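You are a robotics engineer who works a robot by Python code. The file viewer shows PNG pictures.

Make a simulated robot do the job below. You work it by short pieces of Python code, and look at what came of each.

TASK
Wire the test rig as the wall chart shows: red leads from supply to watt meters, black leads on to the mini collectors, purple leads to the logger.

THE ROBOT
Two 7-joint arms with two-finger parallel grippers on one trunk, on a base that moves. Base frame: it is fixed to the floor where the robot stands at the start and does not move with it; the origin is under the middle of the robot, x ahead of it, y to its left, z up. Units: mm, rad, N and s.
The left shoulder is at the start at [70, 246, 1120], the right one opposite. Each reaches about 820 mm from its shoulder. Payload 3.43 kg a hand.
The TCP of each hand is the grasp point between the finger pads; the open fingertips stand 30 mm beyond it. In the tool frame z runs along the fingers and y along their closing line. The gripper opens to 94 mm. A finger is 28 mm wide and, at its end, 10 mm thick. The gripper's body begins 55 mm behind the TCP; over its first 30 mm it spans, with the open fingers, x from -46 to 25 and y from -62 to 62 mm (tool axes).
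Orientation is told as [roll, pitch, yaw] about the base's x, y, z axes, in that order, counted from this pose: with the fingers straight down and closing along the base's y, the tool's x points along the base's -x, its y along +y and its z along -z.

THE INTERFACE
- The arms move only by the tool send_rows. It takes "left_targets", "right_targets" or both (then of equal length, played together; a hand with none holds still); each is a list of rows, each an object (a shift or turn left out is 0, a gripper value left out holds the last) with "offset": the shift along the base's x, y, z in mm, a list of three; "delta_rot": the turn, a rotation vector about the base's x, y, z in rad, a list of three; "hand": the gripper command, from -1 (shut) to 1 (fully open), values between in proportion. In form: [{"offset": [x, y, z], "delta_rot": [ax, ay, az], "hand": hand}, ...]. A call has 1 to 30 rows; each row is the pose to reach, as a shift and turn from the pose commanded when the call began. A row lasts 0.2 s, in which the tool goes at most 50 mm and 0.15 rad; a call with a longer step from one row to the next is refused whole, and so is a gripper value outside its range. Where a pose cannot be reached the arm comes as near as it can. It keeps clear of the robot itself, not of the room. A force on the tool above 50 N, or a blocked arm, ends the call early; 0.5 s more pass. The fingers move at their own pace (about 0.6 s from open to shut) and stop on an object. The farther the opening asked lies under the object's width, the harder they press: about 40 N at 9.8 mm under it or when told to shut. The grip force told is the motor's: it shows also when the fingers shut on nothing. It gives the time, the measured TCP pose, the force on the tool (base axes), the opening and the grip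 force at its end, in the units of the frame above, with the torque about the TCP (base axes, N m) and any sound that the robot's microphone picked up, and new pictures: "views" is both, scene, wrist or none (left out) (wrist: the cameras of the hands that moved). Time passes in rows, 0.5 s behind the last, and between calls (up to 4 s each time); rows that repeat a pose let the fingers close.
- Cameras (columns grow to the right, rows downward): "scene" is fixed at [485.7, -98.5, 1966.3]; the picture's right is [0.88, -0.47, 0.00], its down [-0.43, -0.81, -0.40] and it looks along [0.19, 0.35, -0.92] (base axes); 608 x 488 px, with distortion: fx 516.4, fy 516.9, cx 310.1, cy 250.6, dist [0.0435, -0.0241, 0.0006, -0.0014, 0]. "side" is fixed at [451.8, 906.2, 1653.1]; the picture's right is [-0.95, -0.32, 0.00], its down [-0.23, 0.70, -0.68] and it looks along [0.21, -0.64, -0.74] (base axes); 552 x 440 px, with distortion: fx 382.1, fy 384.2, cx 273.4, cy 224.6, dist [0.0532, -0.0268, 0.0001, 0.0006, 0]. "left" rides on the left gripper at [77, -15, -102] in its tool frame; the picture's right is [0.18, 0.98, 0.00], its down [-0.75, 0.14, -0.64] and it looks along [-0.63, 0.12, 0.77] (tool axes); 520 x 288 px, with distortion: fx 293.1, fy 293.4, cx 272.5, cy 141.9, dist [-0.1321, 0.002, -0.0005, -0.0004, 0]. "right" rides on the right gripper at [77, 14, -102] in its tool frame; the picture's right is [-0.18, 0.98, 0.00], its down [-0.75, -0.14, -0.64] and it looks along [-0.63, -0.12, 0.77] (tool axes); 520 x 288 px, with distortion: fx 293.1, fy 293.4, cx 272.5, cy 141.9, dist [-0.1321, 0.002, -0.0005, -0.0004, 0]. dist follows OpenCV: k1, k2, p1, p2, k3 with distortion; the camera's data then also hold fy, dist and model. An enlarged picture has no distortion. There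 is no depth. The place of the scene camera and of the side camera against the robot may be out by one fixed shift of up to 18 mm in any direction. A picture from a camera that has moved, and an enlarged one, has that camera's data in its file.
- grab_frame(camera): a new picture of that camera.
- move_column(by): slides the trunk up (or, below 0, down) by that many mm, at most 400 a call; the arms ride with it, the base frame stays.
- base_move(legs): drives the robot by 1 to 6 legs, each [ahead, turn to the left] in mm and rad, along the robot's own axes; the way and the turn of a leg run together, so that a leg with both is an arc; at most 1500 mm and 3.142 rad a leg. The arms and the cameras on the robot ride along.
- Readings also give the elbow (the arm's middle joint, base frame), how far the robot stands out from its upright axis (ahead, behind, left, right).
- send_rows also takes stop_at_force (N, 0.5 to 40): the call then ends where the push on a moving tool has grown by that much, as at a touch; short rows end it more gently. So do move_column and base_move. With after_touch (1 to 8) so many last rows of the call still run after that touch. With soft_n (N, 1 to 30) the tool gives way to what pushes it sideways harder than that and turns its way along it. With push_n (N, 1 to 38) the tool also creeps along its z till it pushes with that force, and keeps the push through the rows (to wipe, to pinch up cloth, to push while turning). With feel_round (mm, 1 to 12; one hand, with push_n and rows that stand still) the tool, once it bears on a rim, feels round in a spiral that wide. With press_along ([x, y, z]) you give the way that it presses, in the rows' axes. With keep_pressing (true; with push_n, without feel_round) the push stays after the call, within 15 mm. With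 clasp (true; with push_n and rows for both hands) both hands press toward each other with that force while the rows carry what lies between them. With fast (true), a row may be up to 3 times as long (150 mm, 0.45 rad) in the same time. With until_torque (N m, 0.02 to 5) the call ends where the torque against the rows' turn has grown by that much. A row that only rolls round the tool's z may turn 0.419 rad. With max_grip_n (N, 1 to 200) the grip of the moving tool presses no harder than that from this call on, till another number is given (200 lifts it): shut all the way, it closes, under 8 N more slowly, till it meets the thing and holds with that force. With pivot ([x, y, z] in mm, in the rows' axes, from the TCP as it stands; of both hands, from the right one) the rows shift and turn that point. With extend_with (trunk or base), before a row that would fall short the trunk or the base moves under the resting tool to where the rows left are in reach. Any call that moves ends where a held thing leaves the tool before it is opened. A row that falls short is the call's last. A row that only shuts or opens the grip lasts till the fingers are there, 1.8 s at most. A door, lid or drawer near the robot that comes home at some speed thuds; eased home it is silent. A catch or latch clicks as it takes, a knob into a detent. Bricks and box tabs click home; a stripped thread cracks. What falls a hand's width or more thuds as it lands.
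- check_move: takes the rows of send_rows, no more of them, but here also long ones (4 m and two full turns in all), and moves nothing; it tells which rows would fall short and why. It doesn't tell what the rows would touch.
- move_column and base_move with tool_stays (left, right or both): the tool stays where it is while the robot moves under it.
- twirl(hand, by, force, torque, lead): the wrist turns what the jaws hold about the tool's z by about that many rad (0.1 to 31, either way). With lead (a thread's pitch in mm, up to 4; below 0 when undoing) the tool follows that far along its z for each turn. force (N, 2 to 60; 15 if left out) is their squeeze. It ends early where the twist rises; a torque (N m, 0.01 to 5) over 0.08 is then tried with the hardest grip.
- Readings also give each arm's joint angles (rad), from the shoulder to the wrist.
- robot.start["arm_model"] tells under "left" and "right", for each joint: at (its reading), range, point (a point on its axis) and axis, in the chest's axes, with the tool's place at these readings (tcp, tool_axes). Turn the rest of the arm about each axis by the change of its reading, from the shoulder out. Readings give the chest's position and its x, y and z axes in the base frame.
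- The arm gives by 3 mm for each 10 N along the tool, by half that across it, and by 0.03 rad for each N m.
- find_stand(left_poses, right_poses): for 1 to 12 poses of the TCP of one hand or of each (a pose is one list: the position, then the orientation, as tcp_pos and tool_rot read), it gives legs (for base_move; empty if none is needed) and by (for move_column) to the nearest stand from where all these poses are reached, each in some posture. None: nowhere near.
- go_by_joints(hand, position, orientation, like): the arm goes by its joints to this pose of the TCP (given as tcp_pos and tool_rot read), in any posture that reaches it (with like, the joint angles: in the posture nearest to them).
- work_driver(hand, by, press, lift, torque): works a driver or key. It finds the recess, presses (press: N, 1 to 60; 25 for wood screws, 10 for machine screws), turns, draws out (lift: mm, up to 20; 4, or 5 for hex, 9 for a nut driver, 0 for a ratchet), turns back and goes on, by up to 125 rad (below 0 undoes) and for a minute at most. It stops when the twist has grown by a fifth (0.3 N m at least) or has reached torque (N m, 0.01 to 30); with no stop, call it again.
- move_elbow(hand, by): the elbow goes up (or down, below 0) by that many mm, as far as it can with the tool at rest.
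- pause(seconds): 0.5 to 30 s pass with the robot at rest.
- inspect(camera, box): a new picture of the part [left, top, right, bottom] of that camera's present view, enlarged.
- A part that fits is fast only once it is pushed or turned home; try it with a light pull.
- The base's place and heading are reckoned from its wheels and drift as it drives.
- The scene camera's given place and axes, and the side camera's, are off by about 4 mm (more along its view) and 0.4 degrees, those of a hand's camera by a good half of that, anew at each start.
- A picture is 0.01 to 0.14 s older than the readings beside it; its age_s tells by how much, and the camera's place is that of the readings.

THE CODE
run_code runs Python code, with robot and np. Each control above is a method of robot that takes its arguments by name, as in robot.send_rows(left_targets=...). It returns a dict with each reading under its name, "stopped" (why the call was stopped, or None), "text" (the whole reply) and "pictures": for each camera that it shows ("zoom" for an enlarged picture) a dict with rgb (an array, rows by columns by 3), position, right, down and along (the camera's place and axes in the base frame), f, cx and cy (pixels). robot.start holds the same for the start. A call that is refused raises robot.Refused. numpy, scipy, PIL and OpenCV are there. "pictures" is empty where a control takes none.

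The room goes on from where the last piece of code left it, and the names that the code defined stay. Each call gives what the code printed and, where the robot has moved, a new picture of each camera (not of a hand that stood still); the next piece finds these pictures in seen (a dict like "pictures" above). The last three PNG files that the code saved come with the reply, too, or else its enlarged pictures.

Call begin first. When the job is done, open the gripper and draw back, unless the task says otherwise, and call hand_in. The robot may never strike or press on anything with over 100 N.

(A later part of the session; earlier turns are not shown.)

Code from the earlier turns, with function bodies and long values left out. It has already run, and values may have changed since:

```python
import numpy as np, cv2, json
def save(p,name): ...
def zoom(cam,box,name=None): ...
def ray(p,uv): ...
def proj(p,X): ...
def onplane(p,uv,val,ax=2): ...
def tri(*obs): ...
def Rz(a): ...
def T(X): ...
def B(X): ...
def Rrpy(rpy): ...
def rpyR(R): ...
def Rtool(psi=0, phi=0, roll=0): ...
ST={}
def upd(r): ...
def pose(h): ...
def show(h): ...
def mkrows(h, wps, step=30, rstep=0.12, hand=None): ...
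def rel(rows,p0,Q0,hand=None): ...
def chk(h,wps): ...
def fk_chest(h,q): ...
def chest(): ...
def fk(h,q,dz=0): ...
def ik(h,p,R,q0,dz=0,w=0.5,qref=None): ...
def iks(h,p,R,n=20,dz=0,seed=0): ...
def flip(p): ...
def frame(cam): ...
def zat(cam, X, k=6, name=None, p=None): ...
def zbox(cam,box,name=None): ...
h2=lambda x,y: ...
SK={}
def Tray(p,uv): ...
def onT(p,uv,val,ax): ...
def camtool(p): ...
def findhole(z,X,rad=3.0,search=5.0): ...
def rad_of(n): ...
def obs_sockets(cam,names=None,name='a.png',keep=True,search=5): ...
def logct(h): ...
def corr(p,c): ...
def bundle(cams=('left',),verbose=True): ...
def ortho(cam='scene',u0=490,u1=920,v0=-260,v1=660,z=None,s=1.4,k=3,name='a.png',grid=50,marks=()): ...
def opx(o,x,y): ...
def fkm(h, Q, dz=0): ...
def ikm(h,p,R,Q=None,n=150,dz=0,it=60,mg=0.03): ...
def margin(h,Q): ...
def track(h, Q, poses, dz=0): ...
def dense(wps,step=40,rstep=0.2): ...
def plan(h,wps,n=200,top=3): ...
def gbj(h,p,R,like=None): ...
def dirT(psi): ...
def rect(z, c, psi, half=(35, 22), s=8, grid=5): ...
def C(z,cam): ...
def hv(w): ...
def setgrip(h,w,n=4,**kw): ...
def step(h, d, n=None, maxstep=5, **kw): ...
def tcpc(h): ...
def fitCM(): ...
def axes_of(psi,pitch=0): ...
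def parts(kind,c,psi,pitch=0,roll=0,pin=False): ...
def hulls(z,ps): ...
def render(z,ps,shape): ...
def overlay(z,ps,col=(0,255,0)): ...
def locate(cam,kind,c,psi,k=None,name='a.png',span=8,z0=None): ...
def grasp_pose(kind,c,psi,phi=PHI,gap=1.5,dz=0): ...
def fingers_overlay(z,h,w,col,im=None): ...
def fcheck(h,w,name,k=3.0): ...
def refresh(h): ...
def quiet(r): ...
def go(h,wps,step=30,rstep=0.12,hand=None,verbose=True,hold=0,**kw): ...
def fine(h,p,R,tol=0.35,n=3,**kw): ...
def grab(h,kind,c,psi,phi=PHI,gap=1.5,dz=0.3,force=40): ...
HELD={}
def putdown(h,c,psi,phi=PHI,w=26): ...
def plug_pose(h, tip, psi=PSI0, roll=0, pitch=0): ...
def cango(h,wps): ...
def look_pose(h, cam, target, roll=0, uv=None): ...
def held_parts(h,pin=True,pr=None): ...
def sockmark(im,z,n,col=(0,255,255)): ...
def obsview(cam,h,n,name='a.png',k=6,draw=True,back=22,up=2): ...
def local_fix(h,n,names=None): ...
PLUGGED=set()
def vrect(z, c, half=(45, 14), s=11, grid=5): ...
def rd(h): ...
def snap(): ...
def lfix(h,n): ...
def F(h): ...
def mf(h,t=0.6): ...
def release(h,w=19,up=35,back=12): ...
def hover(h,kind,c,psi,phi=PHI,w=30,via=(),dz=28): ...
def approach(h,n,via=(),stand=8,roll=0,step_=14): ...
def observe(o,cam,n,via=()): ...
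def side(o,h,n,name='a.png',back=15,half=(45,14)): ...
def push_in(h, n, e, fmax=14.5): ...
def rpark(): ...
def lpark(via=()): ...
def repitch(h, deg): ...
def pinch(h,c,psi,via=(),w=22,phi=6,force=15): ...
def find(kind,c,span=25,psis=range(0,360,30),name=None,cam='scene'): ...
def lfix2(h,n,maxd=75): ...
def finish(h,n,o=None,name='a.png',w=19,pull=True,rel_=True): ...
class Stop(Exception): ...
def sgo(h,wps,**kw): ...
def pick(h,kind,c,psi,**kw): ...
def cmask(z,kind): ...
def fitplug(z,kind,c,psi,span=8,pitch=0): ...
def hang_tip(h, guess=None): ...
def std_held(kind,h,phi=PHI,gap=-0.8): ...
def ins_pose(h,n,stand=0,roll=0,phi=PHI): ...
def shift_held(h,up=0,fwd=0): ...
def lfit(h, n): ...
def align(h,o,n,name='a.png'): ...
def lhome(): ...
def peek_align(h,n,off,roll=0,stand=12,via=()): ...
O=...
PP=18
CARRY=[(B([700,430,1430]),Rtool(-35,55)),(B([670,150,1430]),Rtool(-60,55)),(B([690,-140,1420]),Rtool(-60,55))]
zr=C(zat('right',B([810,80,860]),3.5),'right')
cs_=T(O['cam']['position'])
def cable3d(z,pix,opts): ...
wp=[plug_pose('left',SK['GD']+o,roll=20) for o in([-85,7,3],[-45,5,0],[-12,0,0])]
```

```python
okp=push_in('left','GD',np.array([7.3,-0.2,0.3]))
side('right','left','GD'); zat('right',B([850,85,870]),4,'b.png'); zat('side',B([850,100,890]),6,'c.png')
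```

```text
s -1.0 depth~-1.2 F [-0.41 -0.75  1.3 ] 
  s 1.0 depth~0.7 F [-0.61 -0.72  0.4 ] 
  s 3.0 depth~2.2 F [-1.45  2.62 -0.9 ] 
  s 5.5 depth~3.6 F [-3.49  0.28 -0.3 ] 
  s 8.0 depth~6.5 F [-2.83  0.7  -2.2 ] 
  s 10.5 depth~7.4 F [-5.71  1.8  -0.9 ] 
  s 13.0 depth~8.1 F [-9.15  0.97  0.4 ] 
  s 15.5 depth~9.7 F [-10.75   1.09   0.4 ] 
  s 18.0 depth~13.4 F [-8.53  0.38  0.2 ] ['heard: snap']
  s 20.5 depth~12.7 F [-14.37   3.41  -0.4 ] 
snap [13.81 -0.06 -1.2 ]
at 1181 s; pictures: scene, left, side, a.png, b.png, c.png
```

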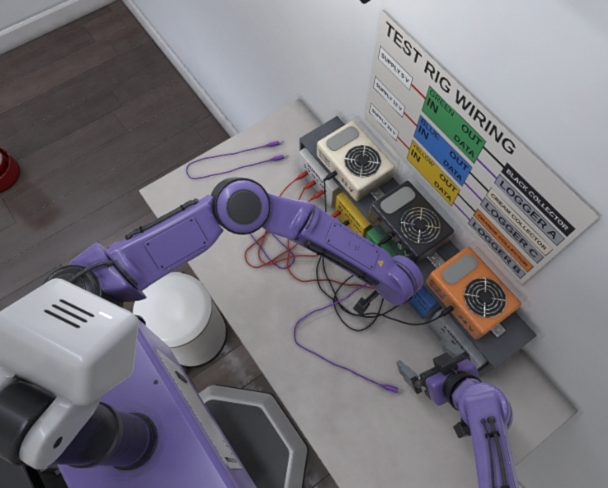

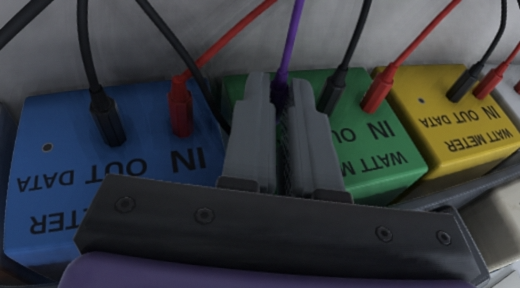

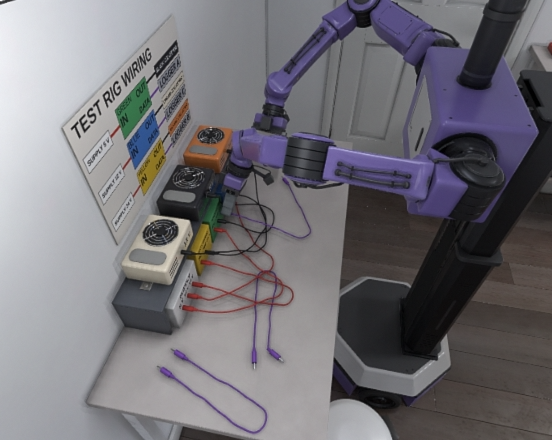

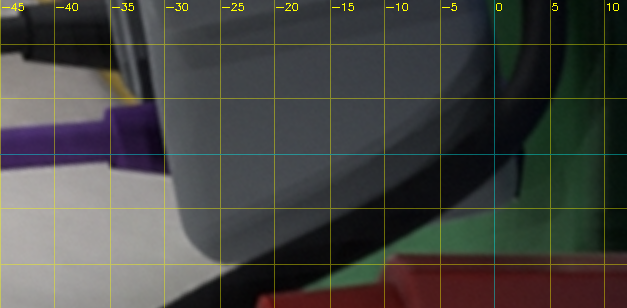

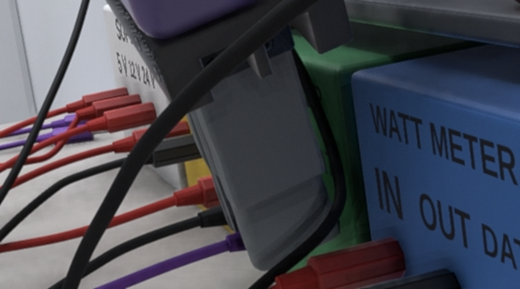

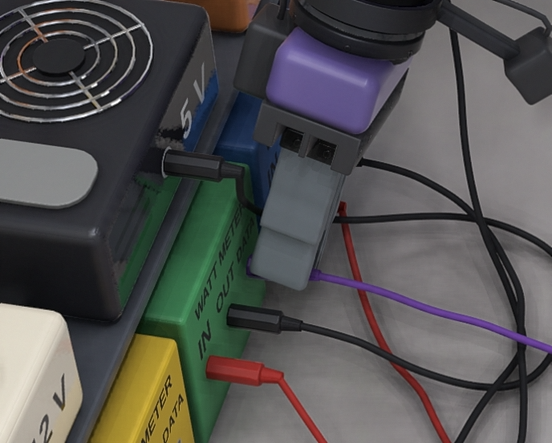

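```python
def release(h,w=19,up=35,back=12):
    refresh(h); y=T(pose(h)[1][:,1]); upv=np.cross([1,0,0],y); upv/=np.linalg.norm(upv)
    r=setgrip(h,w,3); print(quiet(r),ST[h+'_grip_width'],F(h)); HELD.pop(h,None)
    step(h,[-2,0,0],n=1); step(h,upv*14+[-4,0,0],n=4,stop_at_force=5); step(h,upv*(up-14)*0.6+[-back-20,0,0],n=6,stop_at_force=5); print('after',F(h))
finish('left','GD','right')
step('left',np.array([-50,0,15]),n=8,stop_at_force=4)
zat('right',B([850,85,870]),4,'b.png'); zat('side',B([830,90,870]),5,'c.png')
```

```text
pull [ 1.87 -1.77 -0.9 ]
press [-8.78  0.01  1.3 ]
rest [-4.34 -1.42 -0.4 ]
[] 18.4 [0.46 0.44 0.5 ]
after [ 0.23 -0.54 -0.3 ]
at 1194 s; pictures: scene, left, side, a.png, b.png, c.png
```

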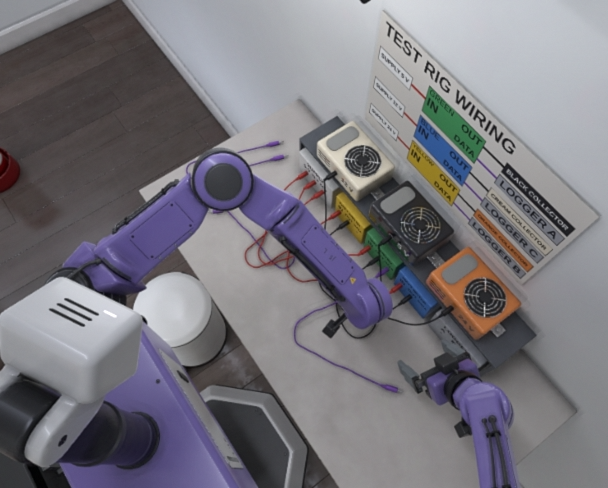

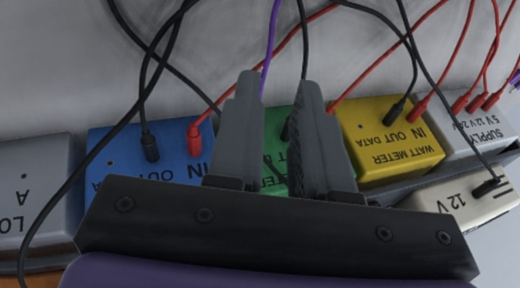

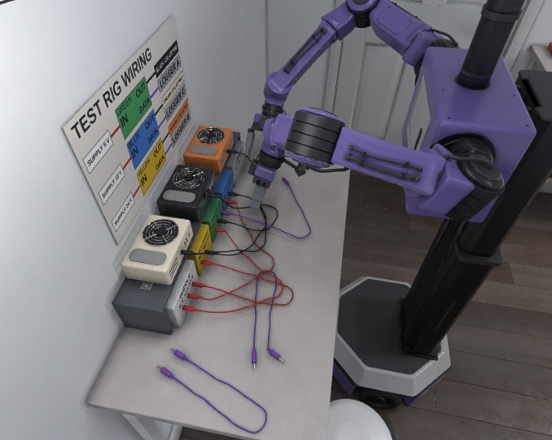

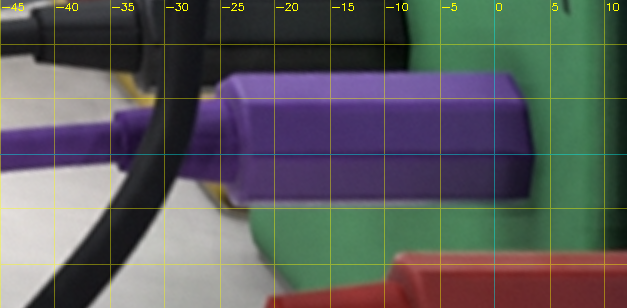

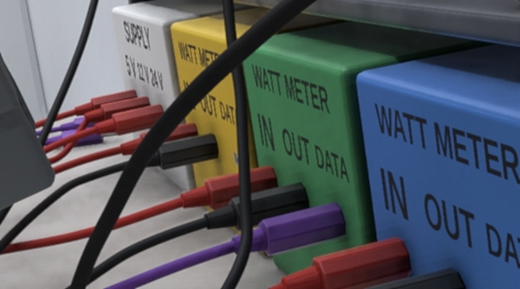

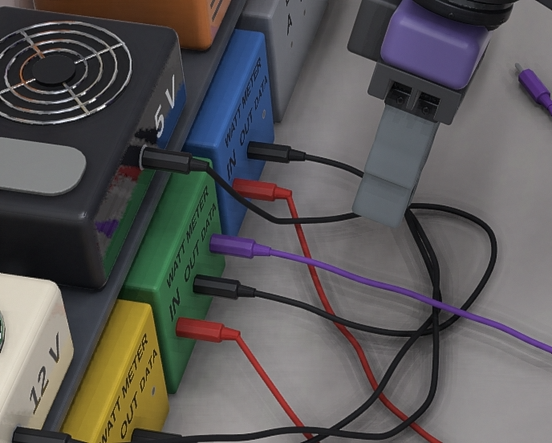

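```python
sgo('left',[(B([720,100,1000]),Rtool(-10,18,5)),(B([700,330,1050]),Rtool(-40,25))],verbose=False)
sgo('right',[(B([740,-260,1000]),Rtool(60,35)),(B([680,-380,1040]),Rtool(10,18))],verbose=False)
cs,ps=find('P',[735,-135],psis=range(-80,-10,15),span=30)
hover('right','P',cs,ps,phi=PP,via=[(B([700,-230,1000]),Rtool(-30,18))],w=26)
pick('right','P',cs,ps,gap=-0.3,phi=PP,name='b.png'); step('right',[0,0,20],n=4)
wp=[(B([740,-130,885]),Rtool(-25,18,10))]+[plug_pose('right',SK['LA']+o,roll=28) for o in([-80,-10,10],[-40,-3,0])]
sgo('right',wp,step=8,verbose=False); sgo('right',[plug_pose('right',SK['LA']+[-12,0,0],roll=28)],step=5,stop_at_force=4)
observe('left',[700,230,985],'LA')
e=align('right','left','LA'); zat('left',B([840,-90,870]),3.5,'c.png')
```

```text
found [ 714.4  -126.64  806.5 ] -52.0 0.983
right hand would fall short: row 3 (row 3: the arm would meet the robot's body; short by 31.0 mm and 0.14 rad; another posture of the arm reaches the last pose; with extend_with the robot looks for a place from which the rows are in reach) [array([ 686.86, -329.66, 1026.62]), array([ 693.43, -279.83, 1013.31]), array([ 700., -230., 1000.]), array([ 702.42, -192.5 ,  967.29]), array([ 704.84, -155.01,  934.57]), array([ 707.26, -117.51,  901.86]), array([ 707.26, -117.51,  861.86])]
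Traceback (most recent call last):
  File "code117", line 5, in <module>
    hover('right','P',cs,ps,phi=PP,via=[(B([700,-230,1000]),Rtool(-30,18))],w=26)
    ~~~~~^^^^^^^^^^^^^^^^^^^^^^^^^^^^^^^^^^^^^^^^^^^^^^^^^^^^^^^^^^^^^^^^^^^^^^^^
  File "code48", line 11, in hover
    return sgo(h,list(via)+[(p+[0,0,40],R),(p,R)],hand=hv(w))
  File "code69", line 5, in sgo
    if not cango(h,wps): raise Stop('path not in reach')
                         ^^^^^^^^^^^^^^^^^^^^^^^^^^^^^^^
Stop: path not in reach
at 1201 s; pictures: scene, right, left, side, 2260_zoom.png
```

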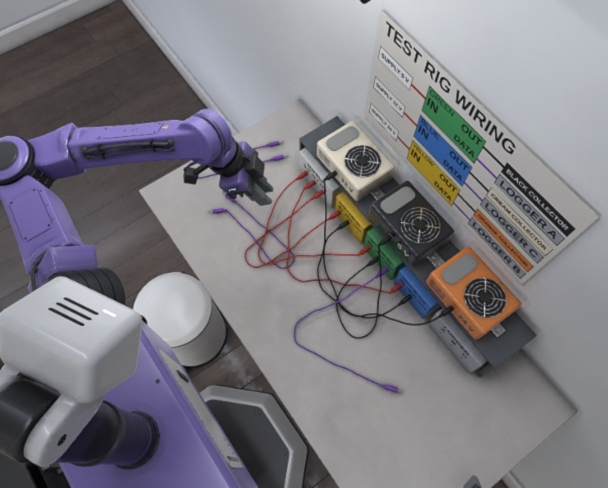

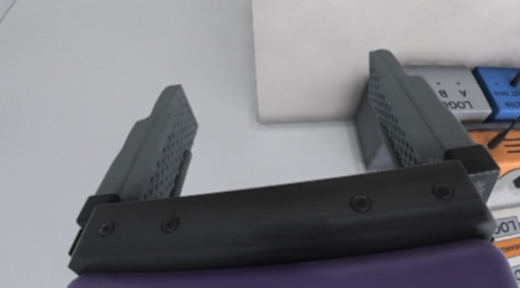

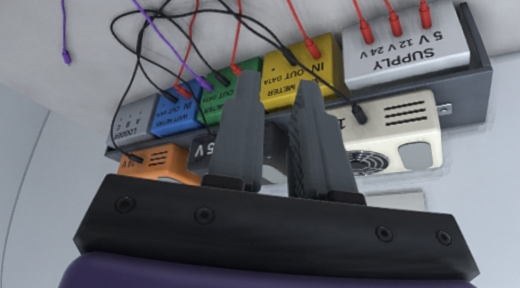

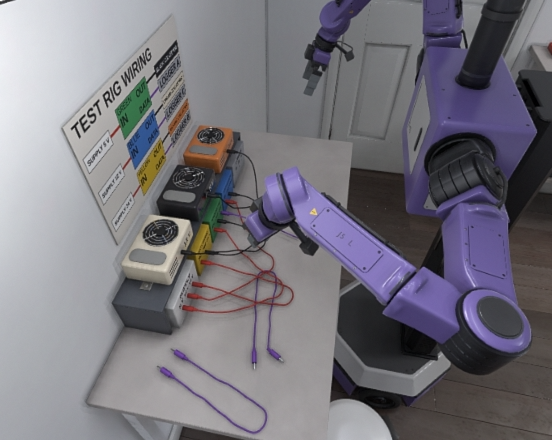

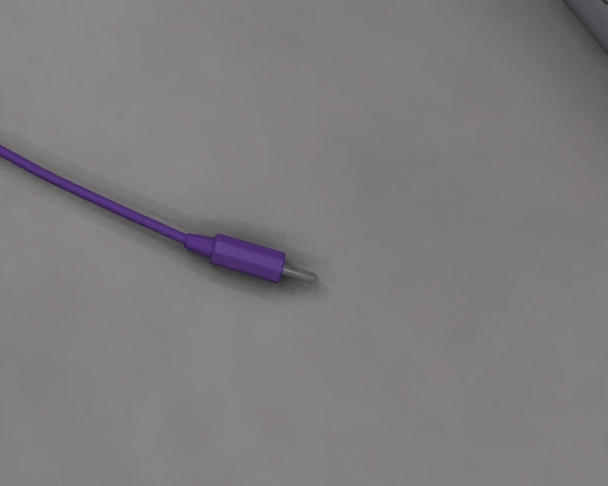

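```python
show('right')
p,R=grasp_pose('P',cs,ps,PP)
q=plan('right',[(p+B([-10,-30,220]),R),(p,R),(B([740,-130,885]),Rtool(-25,18,10)),ins_pose('right','LA',60,28,PP),ins_pose('right','LA',-8,28,PP)],top=4)
```

```text
right uvz [ 680.29 -379.49 1039.93] rpy [ -0.3  -18.15   9.98] F [-0.01 -0.1   1.  ] M [-0.02 -0.01  0.04] w 93.3 gf 0.0 q [ 2.95  0.12 -0.47  2.22  0.51 -0.54 -0.84] stop None
0.4 [ 2.22  0.69  1.07  2.11  1.16  1.77 -1.5 ] -> [ 1.59  0.66  1.08  1.5   1.61  0.62 -2.5 ]
0.4 [ 2.19  0.71  1.11  2.11  1.13  1.81 -1.51] -> [ 1.57  0.67  1.12  1.5   1.58  0.64 -2.5 ]
0.4 [ 2.16  0.71  1.13  2.11  1.1   1.83 -1.52] -> [ 1.56  0.68  1.14  1.5   1.56  0.66 -2.5 ]
0.4 [ 2.15  0.72  1.14  2.11  1.09  1.84 -1.53] -> [ 1.55  0.68  1.15  1.5   1.55  0.66 -2.5 ]
at 1201 s; pictures: none, as the robot has not moved
```

```python
gbj('right',p+B([-10,-30,220]),R,like=[1.75,0.8,1.5,2.11,0.7,2.1,-1.6])
hover('right','P',cs,ps,phi=PP,w=26)
pick('right','P',cs,ps,gap=-0.3,phi=PP,name='b.png'); step('right',[0,0,20],n=4)
wp=[(B([740,-130,885]),Rtool(-25,18,10))]+[plug_pose('right',SK['LA']+o,roll=28) for o in([-80,-10,10],[-40,-3,0])]
sgo('right',wp,step=8,verbose=False); sgo('right',[plug_pose('right',SK['LA']+[-12,0,0],roll=28)],step=5,stop_at_force=4)
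observe('left',[700,230,985],'LA')
e=align('right','left','LA'); zat('left',B([840,-90,870]),3.5,'c.png')
```

```text
right uvz [ 697.59 -147.87 1054.7 ] rpy [ -0.11 -17.99 -51.97] F [ 0.11  0.09 -0.4 ] M [ 0.03 -0.03 -0.01] w 93.3 gf 0.0 q [ 1.86  0.78  1.44  2.11  0.8   2.13 -1.67] stop None
right uvz [ 709.07 -118.38  860.52] rpy [  0.26 -17.95 -52.17] F [-0.34  0.45 -0.6 ] M [-0.01 -0.01  0.01] w 25.8 gf 0.2 q [ 1.44  0.62  1.29  1.93  0.54  1.8  -1.39] stop None
right plug [ 713.45 -122.14  806.5 ] -52.7 fill 0.95
touch -0.7
right uvz [ 707.19 -113.24  833.06] rpy [ -0.13 -18.03 -52.54] F [ 0.01  0.1  -0.1 ] M [0.02 0.04 0.02] w 9.9 gf 40.1 q [ 1.39  0.58  1.27  1.88  0.51  1.76 -1.34] stop None
right uvz [ 823.28 -110.34  862.82] rpy [ 29.01 -15.77  -9.09] F [-1.09  0.15 -0.2 ] M [-0.02  0.01 -0.03] w 9.9 gf 40.2 q [ 1.31  0.81  1.44  1.66  1.19  0.82 -2.4 ] stop None
left uvz [752.91 120.31 943.5 ] rpy [ -2.1  -34.13 -68.83] F [-0.85 -0.29 -0.1 ] M [0.   0.01 0.01] w 93.9 gf 0.0 q [ 1.82  0.9   1.02  1.94 -1.1  -0.73 -0.19] stop None
[('BD', [-1.4, 0.7])]
to go [11.84 -0.29  1.37]
at 1222 s; pictures: scene, right, left, side, b.png, a.png, c.png
```

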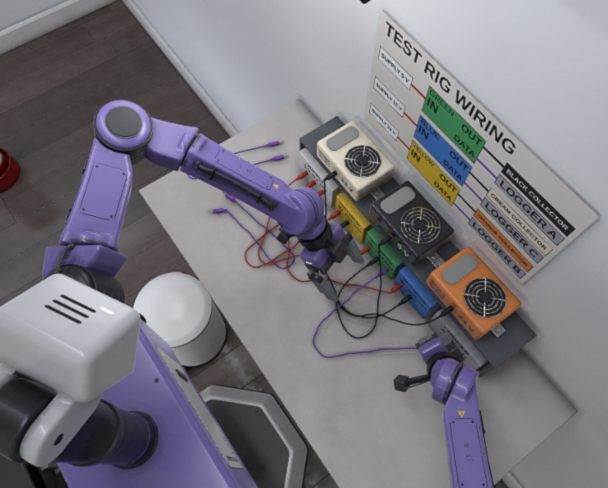

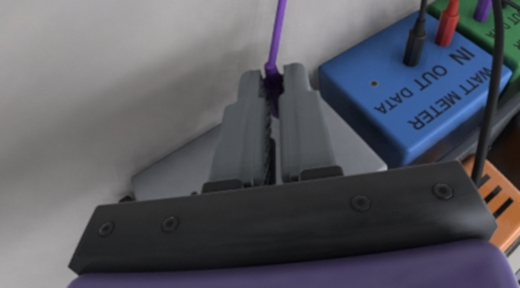

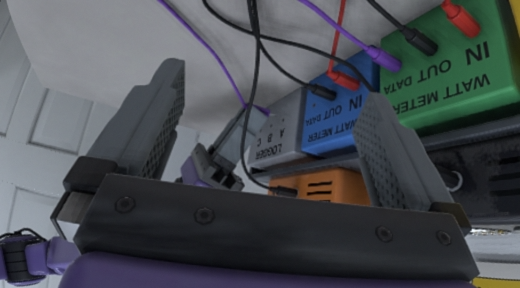

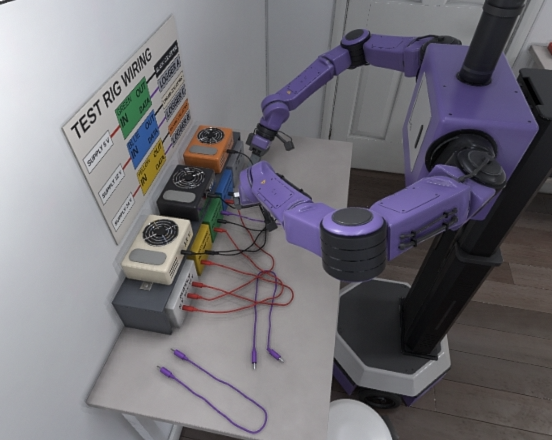

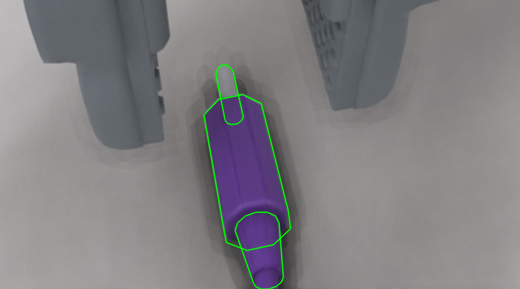

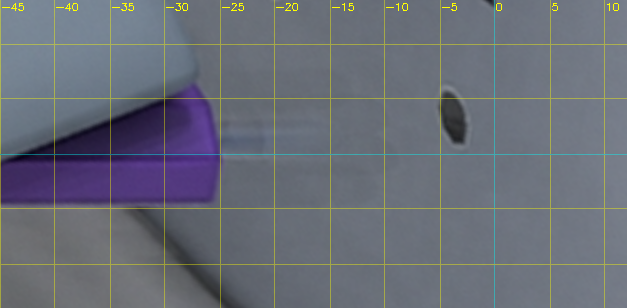

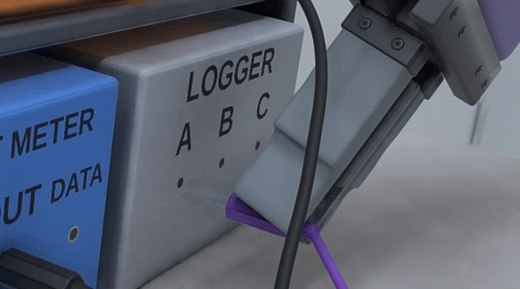

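```python
def peek2(h,n,off,roll=0,stand=10):
    p,R=plug_pose(h,SK[n]+off,roll=roll)
    sgo(h,[(p,R)],step=8,verbose=False,stop_at_force=4)
    grp=[m for m in SK if m[0]==n[0] and m not in PLUGGED and (m[0]!='C')] or [n]
    o=obs_sockets(h,grp,name='c.png',keep=False,search=6)
    if not o: raise Stop('socket not seen')
    ds={m:onT(C(z,h),uv,SK[m][0],0)-SK[m] for m,(z,uv) in o.items()}; print(ds); d=ds.get(n,np.mean(list(ds.values()),0))
    p,R=plug_pose(h,SK[n]+d+[-stand,0,0],roll=roll)
    if not go(h,[(p+B([-6,0,0]),R),(p,R)],step=5,verbose=False,stop_at_force=5): raise Stop('touched')
    print('now',rd(h)-SK[n]-d)
peek2('right','LA',np.array([-20,-42,0.]),roll=28)
side('left','right','LA'); print(lfit('right','LA'),rd('right')-SK['LA'])
```

```text
LA ok [3.63 4.68] 0.053 2.1
LB BAD [1.75 7.08] 0.276 2.12
LC BAD [1.53 6.74] 0.308 4.93
{'LA': array([ 0.  , -0.31,  0.49])}
now [-11.77   0.21  -0.85]
[('BD', [0.7, -0.7])]
[ 0.    0.67 -0.67] [-11.77  -0.09  -0.36]
at 1226 s; pictures: scene, side, c.png, a.png
```

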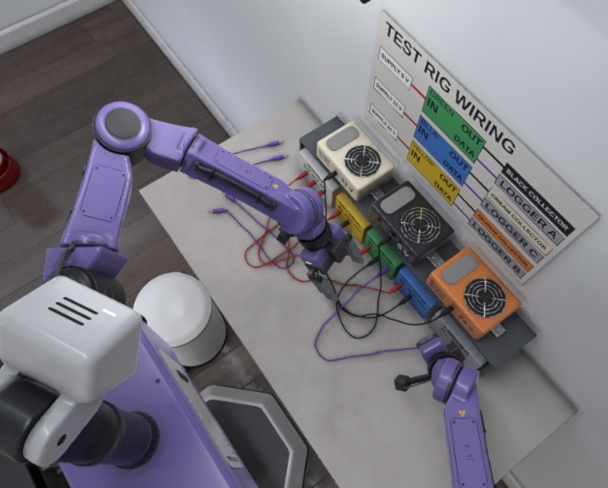

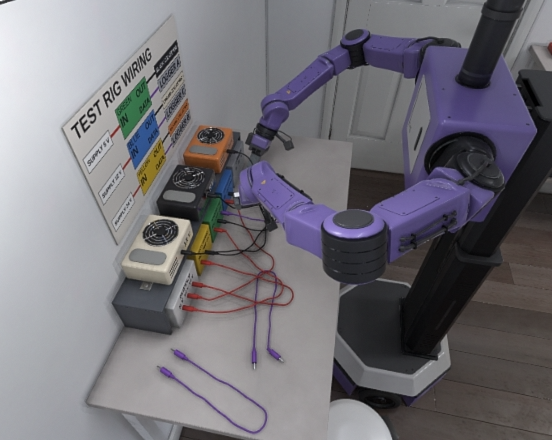

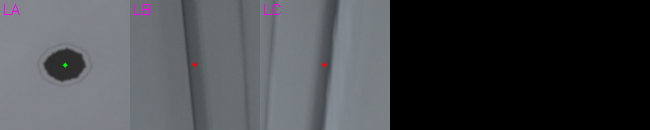

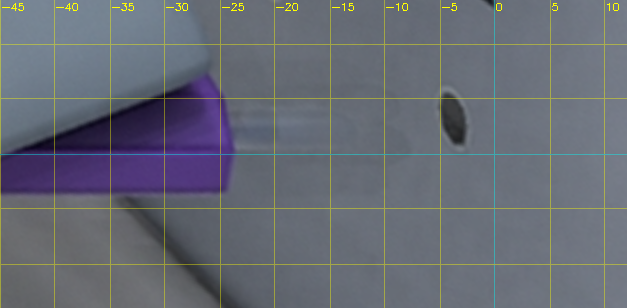

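```python
if push_in('right','LA',np.array([9.2,0.1,0.6])): 
    finish('right','LA','left'); zat('left',B([840,-90,870]),3.5,'c.png')
    sgo('left',[(B([720,170,1030]),Rtool(-60,30)),(B([700,400,1060]),Rtool(-30,20))],verbose=False)
    sgo('right',[(B([760,-170,960]),Rtool(-10,18,15)),(B([680,-400,1060]),Rtool(-30,18))],verbose=False)
    lhome(); lpark(); O=ortho(v0=-200,v1=660,s=1.35,k=3,name='b.png')
```

```text
s -1.0 depth~-0.8 F [ 0.35  0.35 -0.1 ] 
  s 1.0 depth~0.9 F [-0.17 -0.48  0.4 ] 
  s 3.0 depth~2.6 F [-0.83 -2.31 -1.2 ] 
  s 5.5 depth~3.7 F [-3.33 -2.16 -2.5 ] 
  s 8.0 depth~6.6 F [-2.56 -0.96 -1.1 ] 
  s 10.5 depth~8.1 F [-4.41 -0.5   0.  ] 
  s 13.0 depth~8.9 F [-7.57 -1.47  0.2 ] 
  s 15.5 depth~10.0 F [-10.15  -0.41  -0.5 ] 
  s 18.0 depth~13.0 F [-9.2  -0.84 -0.3 ] ['heard: snap']
  s 20.5 depth~13.7 F [-12.54  -1.59   0.  ] 
snap [13.35 -0.12  0.67]
pull [ 1.53  2.31 -1.  ]
press [-9.54 -0.39  0.9 ]
rest [-5.1   1.82  0.9 ]
[] 18.6 [-0.61 -0.02 -0.4 ]
after [-0.33  0.55 -0.2 ]
left uvz [ 728.91  400.44 1058.6 ] rpy [  0.06 -15.99  -0.17] F [0.15 0.38 0.5 ] M [0.   0.03 0.01] w 93.9 gf 0.0 q [ 2.38  1.49  0.9   2.04 -1.07 -1.72  1.07] stop None
at 1260 s; pictures: scene, right, left, side, a.png, c.png, b.png
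```

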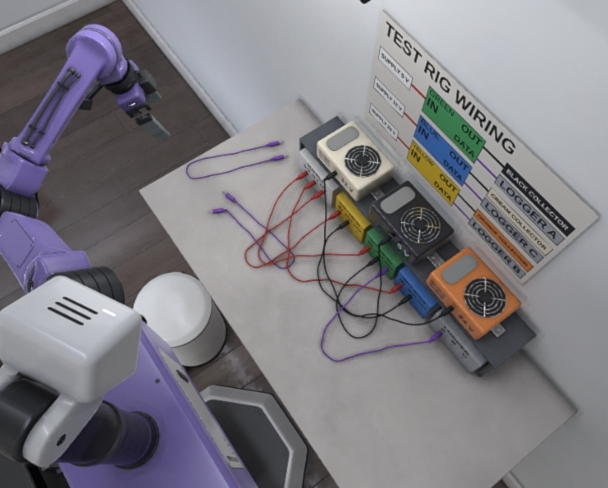

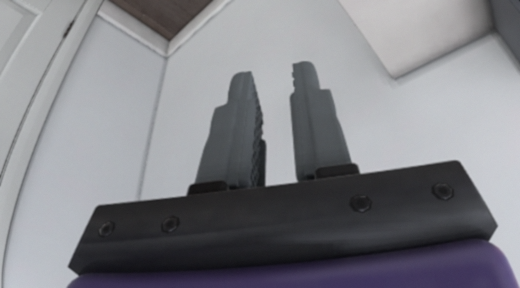

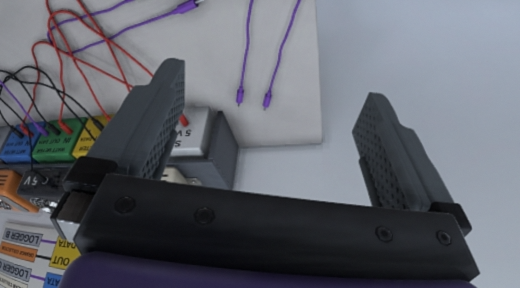

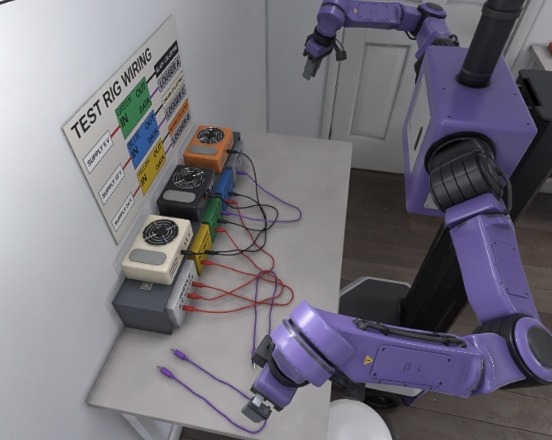

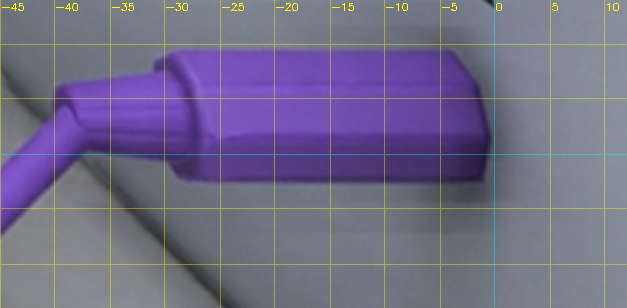

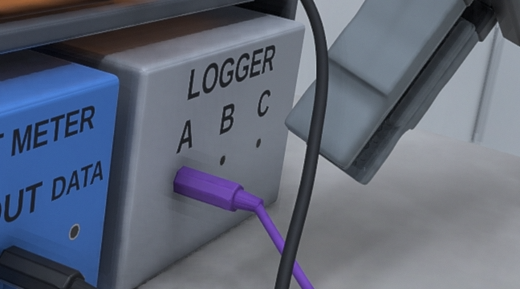

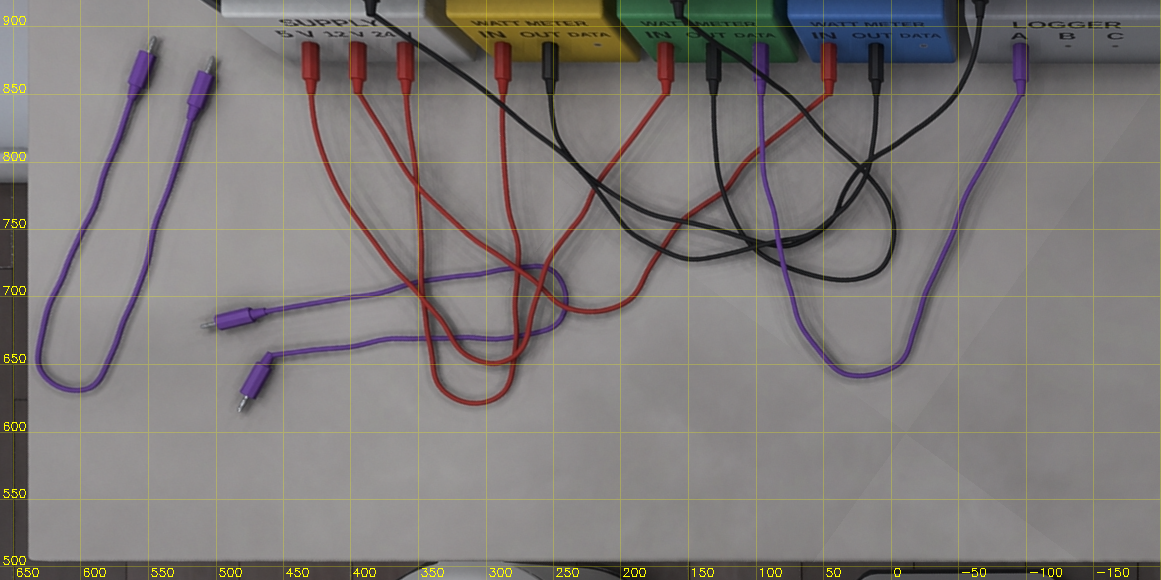

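```python
cs,ps=locate('scene','P',[853,511],-18,name=None)
hover('left','P',cs,ps,phi=PP,via=[(B([780,540,1000]),Rtool(-20,18))],w=26)
pick('left','P',cs,ps,gap=0,phi=PP,name='b.png'); step('left',[0,0,20],n=4)
sgo('left',[(B([800,530,930]),Rtool(-18,18)),(B([740,550,1080]),Rtool(-15,28)),(B([790,550,1250]),Rtool(-15,45)),(B([810,540,1340]),Rtool(-15,52)),(B([790,510,1420]),Rtool(-15,56))],step=12)
zat('scene',B([800,540,870]),3.5,'c.png')
sgo('left',CARRY+[(B([760,-215,1360]),Rtool(-60,55))],step=14); upd(robot.pause(seconds=4))
zat('side',B([760,-170,860]),3.5,'a.png')
```

```text
scene plug [852.52 509.79 806.5 ] -19.4 fill 0.982
left uvz [840.61 514.02 863.42] rpy [  0.05 -18.3  -19.61] F [ 1.23  0.13 -0.1 ] M [0.02 0.01 0.03] w 25.9 gf 0.0 q [ 1.8   1.07  0.75  1.19 -0.81 -0.89 -0.23] stop None
left plug [854.05 509.32 806.5 ] -20.2 fill 0.975
touch -0.94
left uvz [844.87 514.55 833.51] rpy [  0.07 -17.74 -20.08] F [ 0.34  0.26 -0.2 ] M [0.01 0.01 0.04] w 9.5 gf 39.9 q [ 1.7   1.01  0.77  1.11 -0.75 -0.84 -0.3 ] stop None
left uvz [ 789.37  511.13 1419.42] rpy [ -0.39 -56.12 -14.62] F [-0.39 -0.65  0.  ] M [0.03 0.04 0.  ] w 9.5 gf 40.3 q [ 2.69  1.21  1.19  1.23 -0.73 -1.64  0.3 ] stop None
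left uvz [ 759.72 -215.69 1357.66] rpy [  0.12 -54.93 -59.86] F [-0.24  0.44 -0.6 ] M [ 0.01 -0.    0.  ] w 9.5 gf 40.3 q [ 2.38 -0.07  1.38  1.08 -0.62 -0.93  0.4 ] stop None
at 1303 s; pictures: scene, left, side, b.png, c.png, a.png
```

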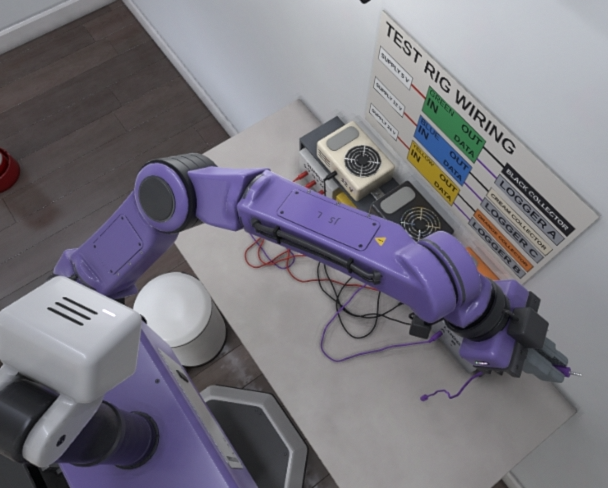

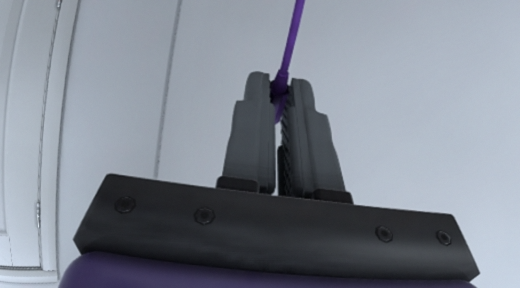

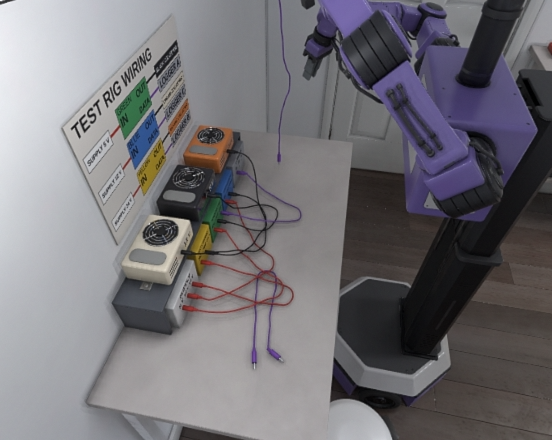

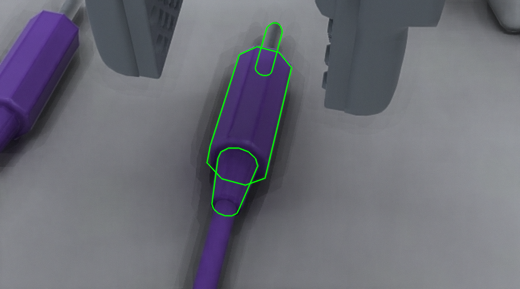

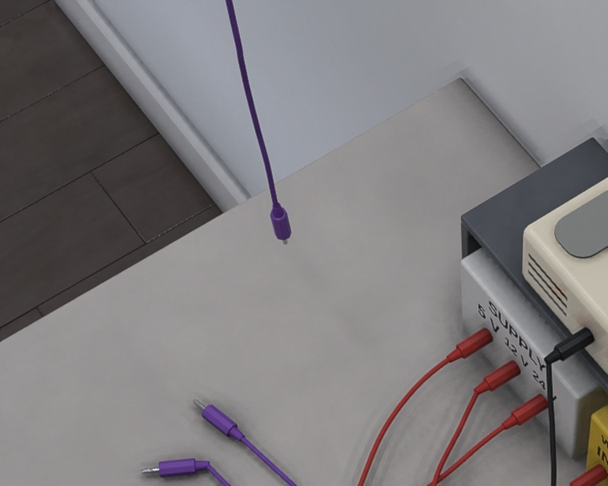

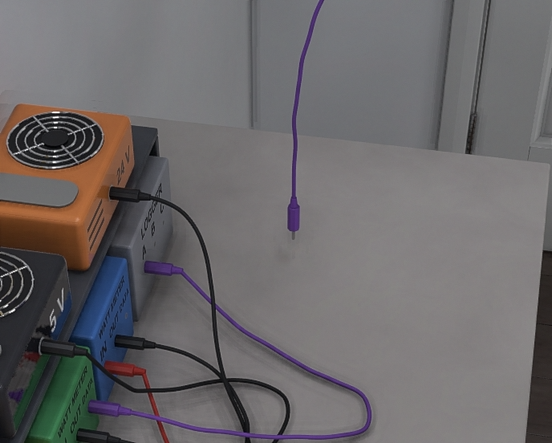

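```python
sgo('left',[(B([748,-195,1326]),Rtool(-60,55)),(B([715,-150,1308]),Rtool(-60,53)),(B([680,-85,1288]),Rtool(-60,50)),(B([670,0,1235]),Rtool(-55,42))],step=7,verbose=False)
sgo('left',[(B([685,90,1100]),Rtool(-35,25)),(B([710,170,970]),Rtool(-10,18)),plug_pose('left',SK['YD']+[-80,-10,55]),plug_pose('left',SK['YD']+[-24,-8,28])],step=11,verbose=False)
sgo('left',[plug_pose('left',SK['YD']+[-14,-2,8]),plug_pose('left',SK['YD']+[-12,0,0])],step=5,stop_at_force=4)
gbj('right',B([690,-260,1080]),Rtool(60,30),like=[1.8,1.5,1.4,2.1,-1.1,-1.4,0.1])
observe('right',[700,-130,1000],'YD')
e=align('left','right','YD'); zat('right',B([840,205,860]),3.5,'b.png')
```

```text
left uvz [825.94 206.24 868.08] rpy [  0.28 -17.87  -0.6 ] F [ 0.1  -0.01 -0.3 ] M [ 0.02  0.02 -0.03] w 9.5 gf 40.1 q [ 2.07  0.38  0.47  1.69 -1.28 -0.62  1.29] stop None
right uvz [ 690.91 -259.91 1080.4 ] rpy [  0.4  -30.02  60.05] F [ 0.58 -0.18  1.1 ] M [ 0.    0.03 -0.02] w 18.6 gf 0.0 q [ 2.18  1.54  1.15  2.2  -0.82 -1.46  0.01] stop None
right uvz [752.83 -21.46 955.68] rpy [  1.82 -32.38  69.41] F [-0.79  0.11  0.7 ] M [ 0.    0.03 -0.02] w 94.3 gf 0.0 q [ 1.79  0.68  1.12  1.89 -1.2  -0.78  0.08] stop None
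[('GI', [-0.2, -1.5])]
to go [10.85 -1.15 -1.25]
at 1332 s; pictures: scene, right, left, side, a.png, b.png
```

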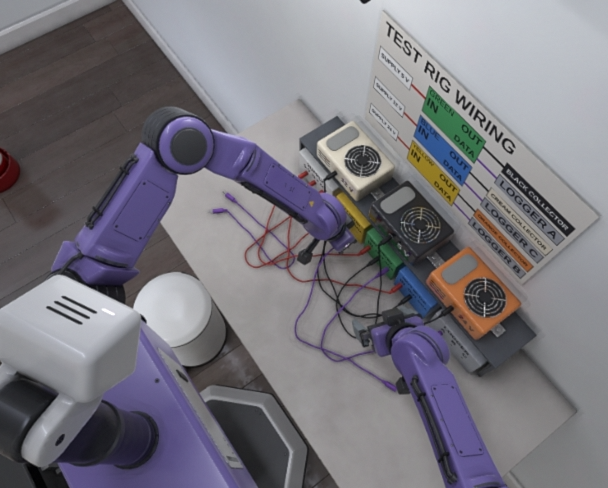

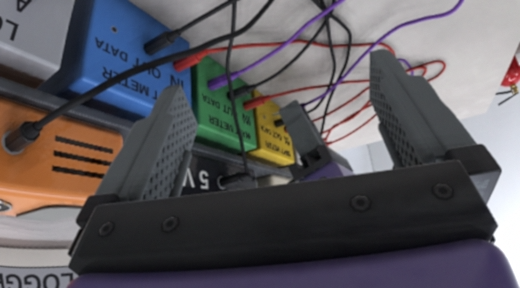

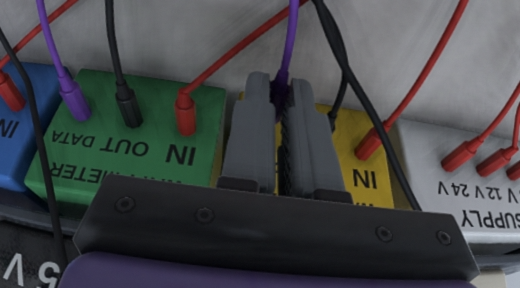

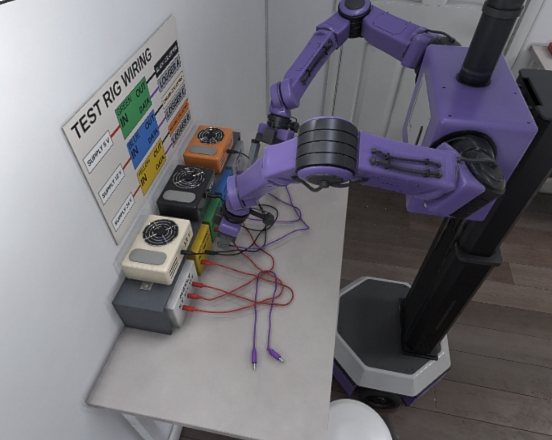

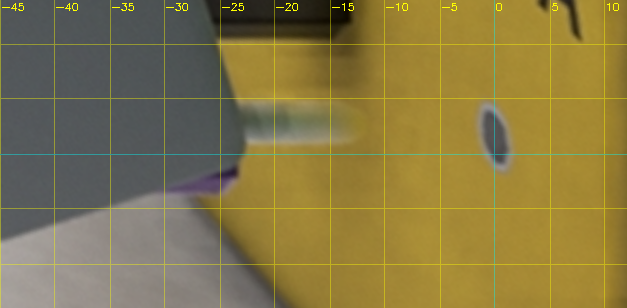

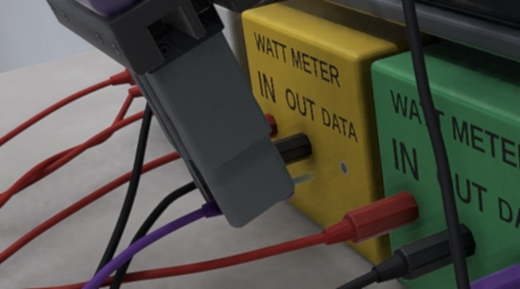

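```python
if push_in('left','YD',np.array([11.3,-0.7,-0.9])): 
    finish('left','YD',None,rel_=False)
    setgrip('left',19,3); print(F('left')); HELD.pop('left'); step('left',[-2,0,0],n=1); step('left',[-4,0,16],n=4,stop_at_force=5); step('left',[-20,-4,35],n=6,stop_at_force=5)
    side('right','left','YD'); zat('right',B([840,205,860]),3.5,'c.png')
    sgo('left',[(B([770,200,1000]),Rtool(0,18)),(B([700,380,1060]),Rtool(-30,20))],verbose=False)
    sgo('right',[(B([720,-120,1050]),Rtool(60,30)),(B([680,-380,1060]),Rtool(30,20))],verbose=False)
    O=ortho(u0=560,v0=-260,v1=260,s=1.5,k=3,name='b.png')
```

```text
s -1.0 depth~-1.0 F [ 0.09 -0.11 -0.1 ] 
  s 1.0 depth~1.3 F [ 0.5  -0.07  0.7 ] 
  s 3.0 depth~2.2 F [-1.4   0.09 -0.2 ] 
  s 5.5 depth~4.0 F [-2.82  0.8  -1.7 ] 
  s 8.0 depth~6.3 F [-3.16  1.25 -1.1 ] 
  s 10.5 depth~8.8 F [-3.11  2.35  1.4 ] 
  s 13.0 depth~9.1 F [-7.21  0.4   0.2 ] 
  s 15.5 depth~10.2 F [-9.85  1.06  1.1 ] 
  s 18.0 depth~13.8 F [-7.68 -0.04  0.1 ] ['heard: snap']
  s 20.5 depth~14.6 F [-10.93   0.51   0.4 ] 
  s 23.0 depth~14.2 F [-16.37   0.66   0.6 ] 
snap [14.93 -0.09 -0.  ]
pull [ 1.7  -0.84  1.6 ]
press [-9.32 -0.22  0.1 ]
rest [-2.8   0.19  0.7 ]
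[0.41 0.04 0.5 ]
at 1364 s; pictures: scene, right, left, side, a.png, c.png, b.png
```

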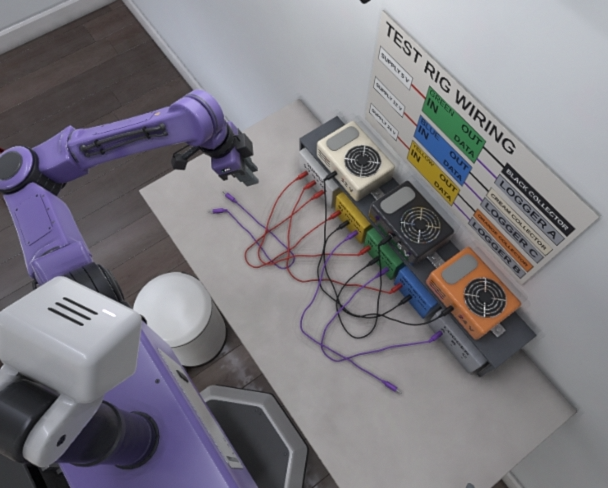

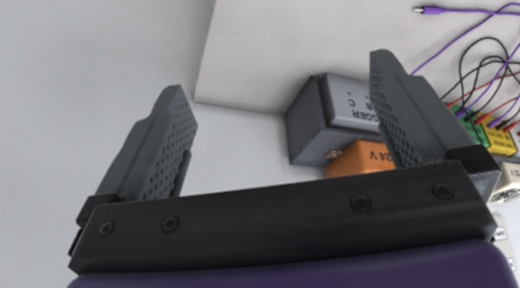

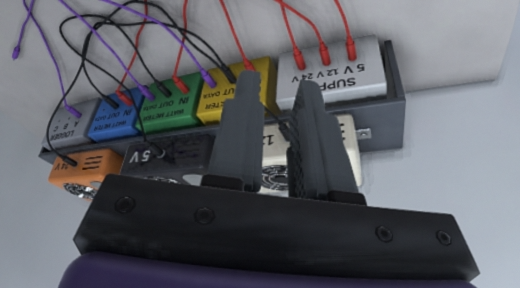

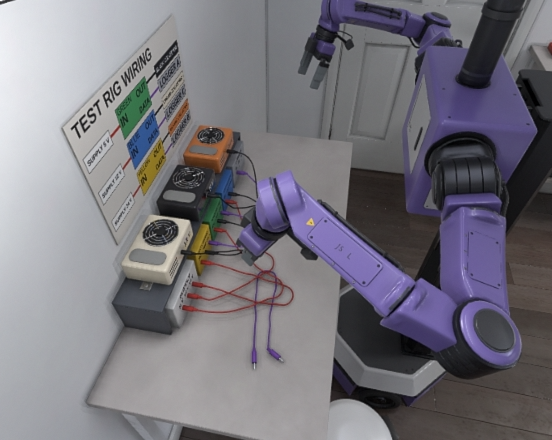

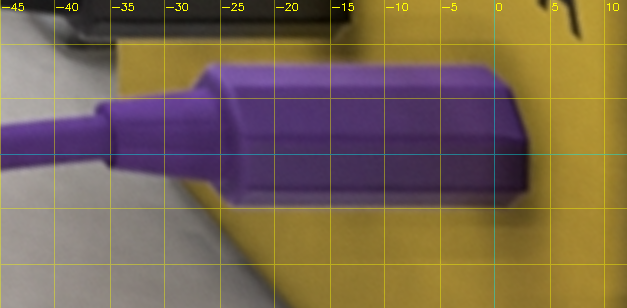

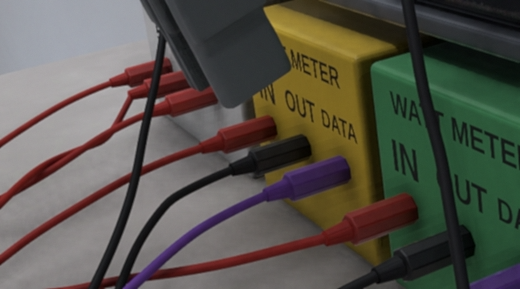

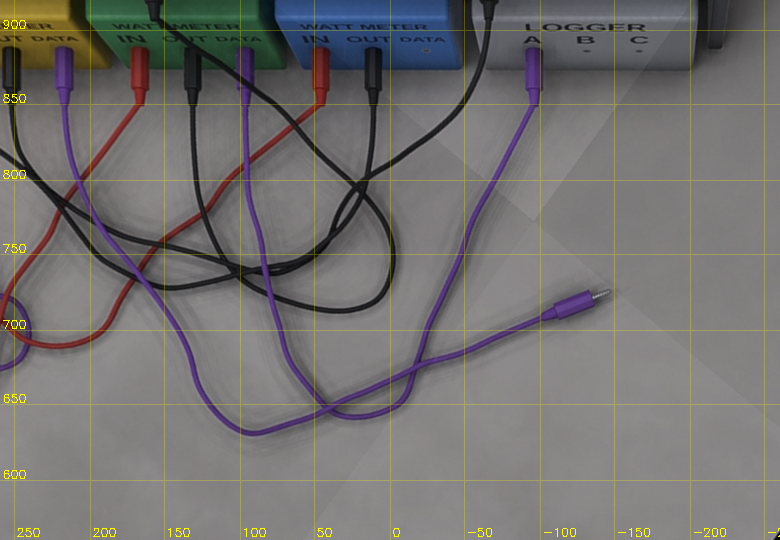

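```python
cs,ps=find('P',[717,-122],psis=range(-90,-40,15),span=10)
p,R=grasp_pose('P',cs,ps,PP)
sgo('right',[(B([690,-280,1060]),Rtool(-20,18))],verbose=False)
gbj('right',p+B([-10,-30,220]),R,like=[1.75,0.8,1.5,2.11,0.7,2.1,-1.4])
hover('right','P',cs,ps,phi=PP,w=26)
pick('right','P',cs,ps,gap=-0.3,phi=PP,name='b.png'); step('right',[0,0,20],n=4)
wp=[(B([735,-130,885]),Rtool(-30,18,5))]+[plug_pose('right',SK['LB']+o,roll=15) for o in([-80,-15,10],[-40,-25,0])]
sgo('right',wp,step=8,verbose=False)
print(lfit('right','LB'))
sgo('right',[plug_pose('right',SK['LB']+o,roll=15) for o in([-26,0,0],[-12,0,0])],step=5,stop_at_force=4)
observe('left',[700,200,1000],'LB')
e=align('right','left','LB'); zat('left',B([840,-125,870]),3.5,'c.png')
```

```text
found [ 716.55 -122.95  806.5 ] -68.3 0.986
right uvz [ 702.71 -140.81 1053.5 ] rpy [  0.   -18.22 -68.35] F [-0.28 -0.57 -0.4 ] M [ 0.01 -0.   -0.01] w 94.3 gf 0.1 q [ 1.86  0.7   1.41  2.02  0.82  2.19 -1.44] stop None
right uvz [ 712.42 -110.92  862.93] rpy [ -0.15 -17.79 -68.26] F [-1.15  0.46 -0.9 ] M [-0.03  0.    0.  ] w 26.2 gf 0.2 q [ 1.45  0.55  1.3   1.84  0.61  1.87 -1.19] stop None
right plug [ 716.41 -117.99  806.5 ] -68.8 fill 0.953
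touch -1.24
right uvz [ 713.47 -107.81  832.88] rpy [ -0.13 -17.76 -68.74] F [-0.09  0.11  1.1 ] M [-0.02 -0.06 -0.01] w 9.8 gf 40.4 q [ 1.4   0.52  1.28  1.79  0.58  1.82 -1.15] stop None
[('BD', [-0.4, 0.7]), ('LA', [0.7, 0.6])]
[0.   0.65 0.65]
right uvz [ 822.42 -137.69  864.84] rpy [ 15.8  -17.33  -5.21] F [ 0.14 -0.42 -1.6 ] M [-0.03  0.03  0.01] w 9.8 gf 40.2 q [ 1.44  0.79  1.33  1.69  1.03  1.01 -2.37] stop None
left uvz [753.65  91.91 953.56] rpy [ -2.44 -31.89 -68.83] F [ 0.84 -1.23  0.1 ] M [-0.02  0.02 -0.02] w 93.9 gf 0.0 q [ 2.01  0.73  0.87  1.93 -0.98 -0.65 -0.17] stop None
[('BD', [-0.0, 0.6]), ('LA', [0.8, 0.3])]
to go [12.73 -0.19  1.32]
at 1391 s; pictures: scene, right, left, side, b.png, a.png, c.png
```

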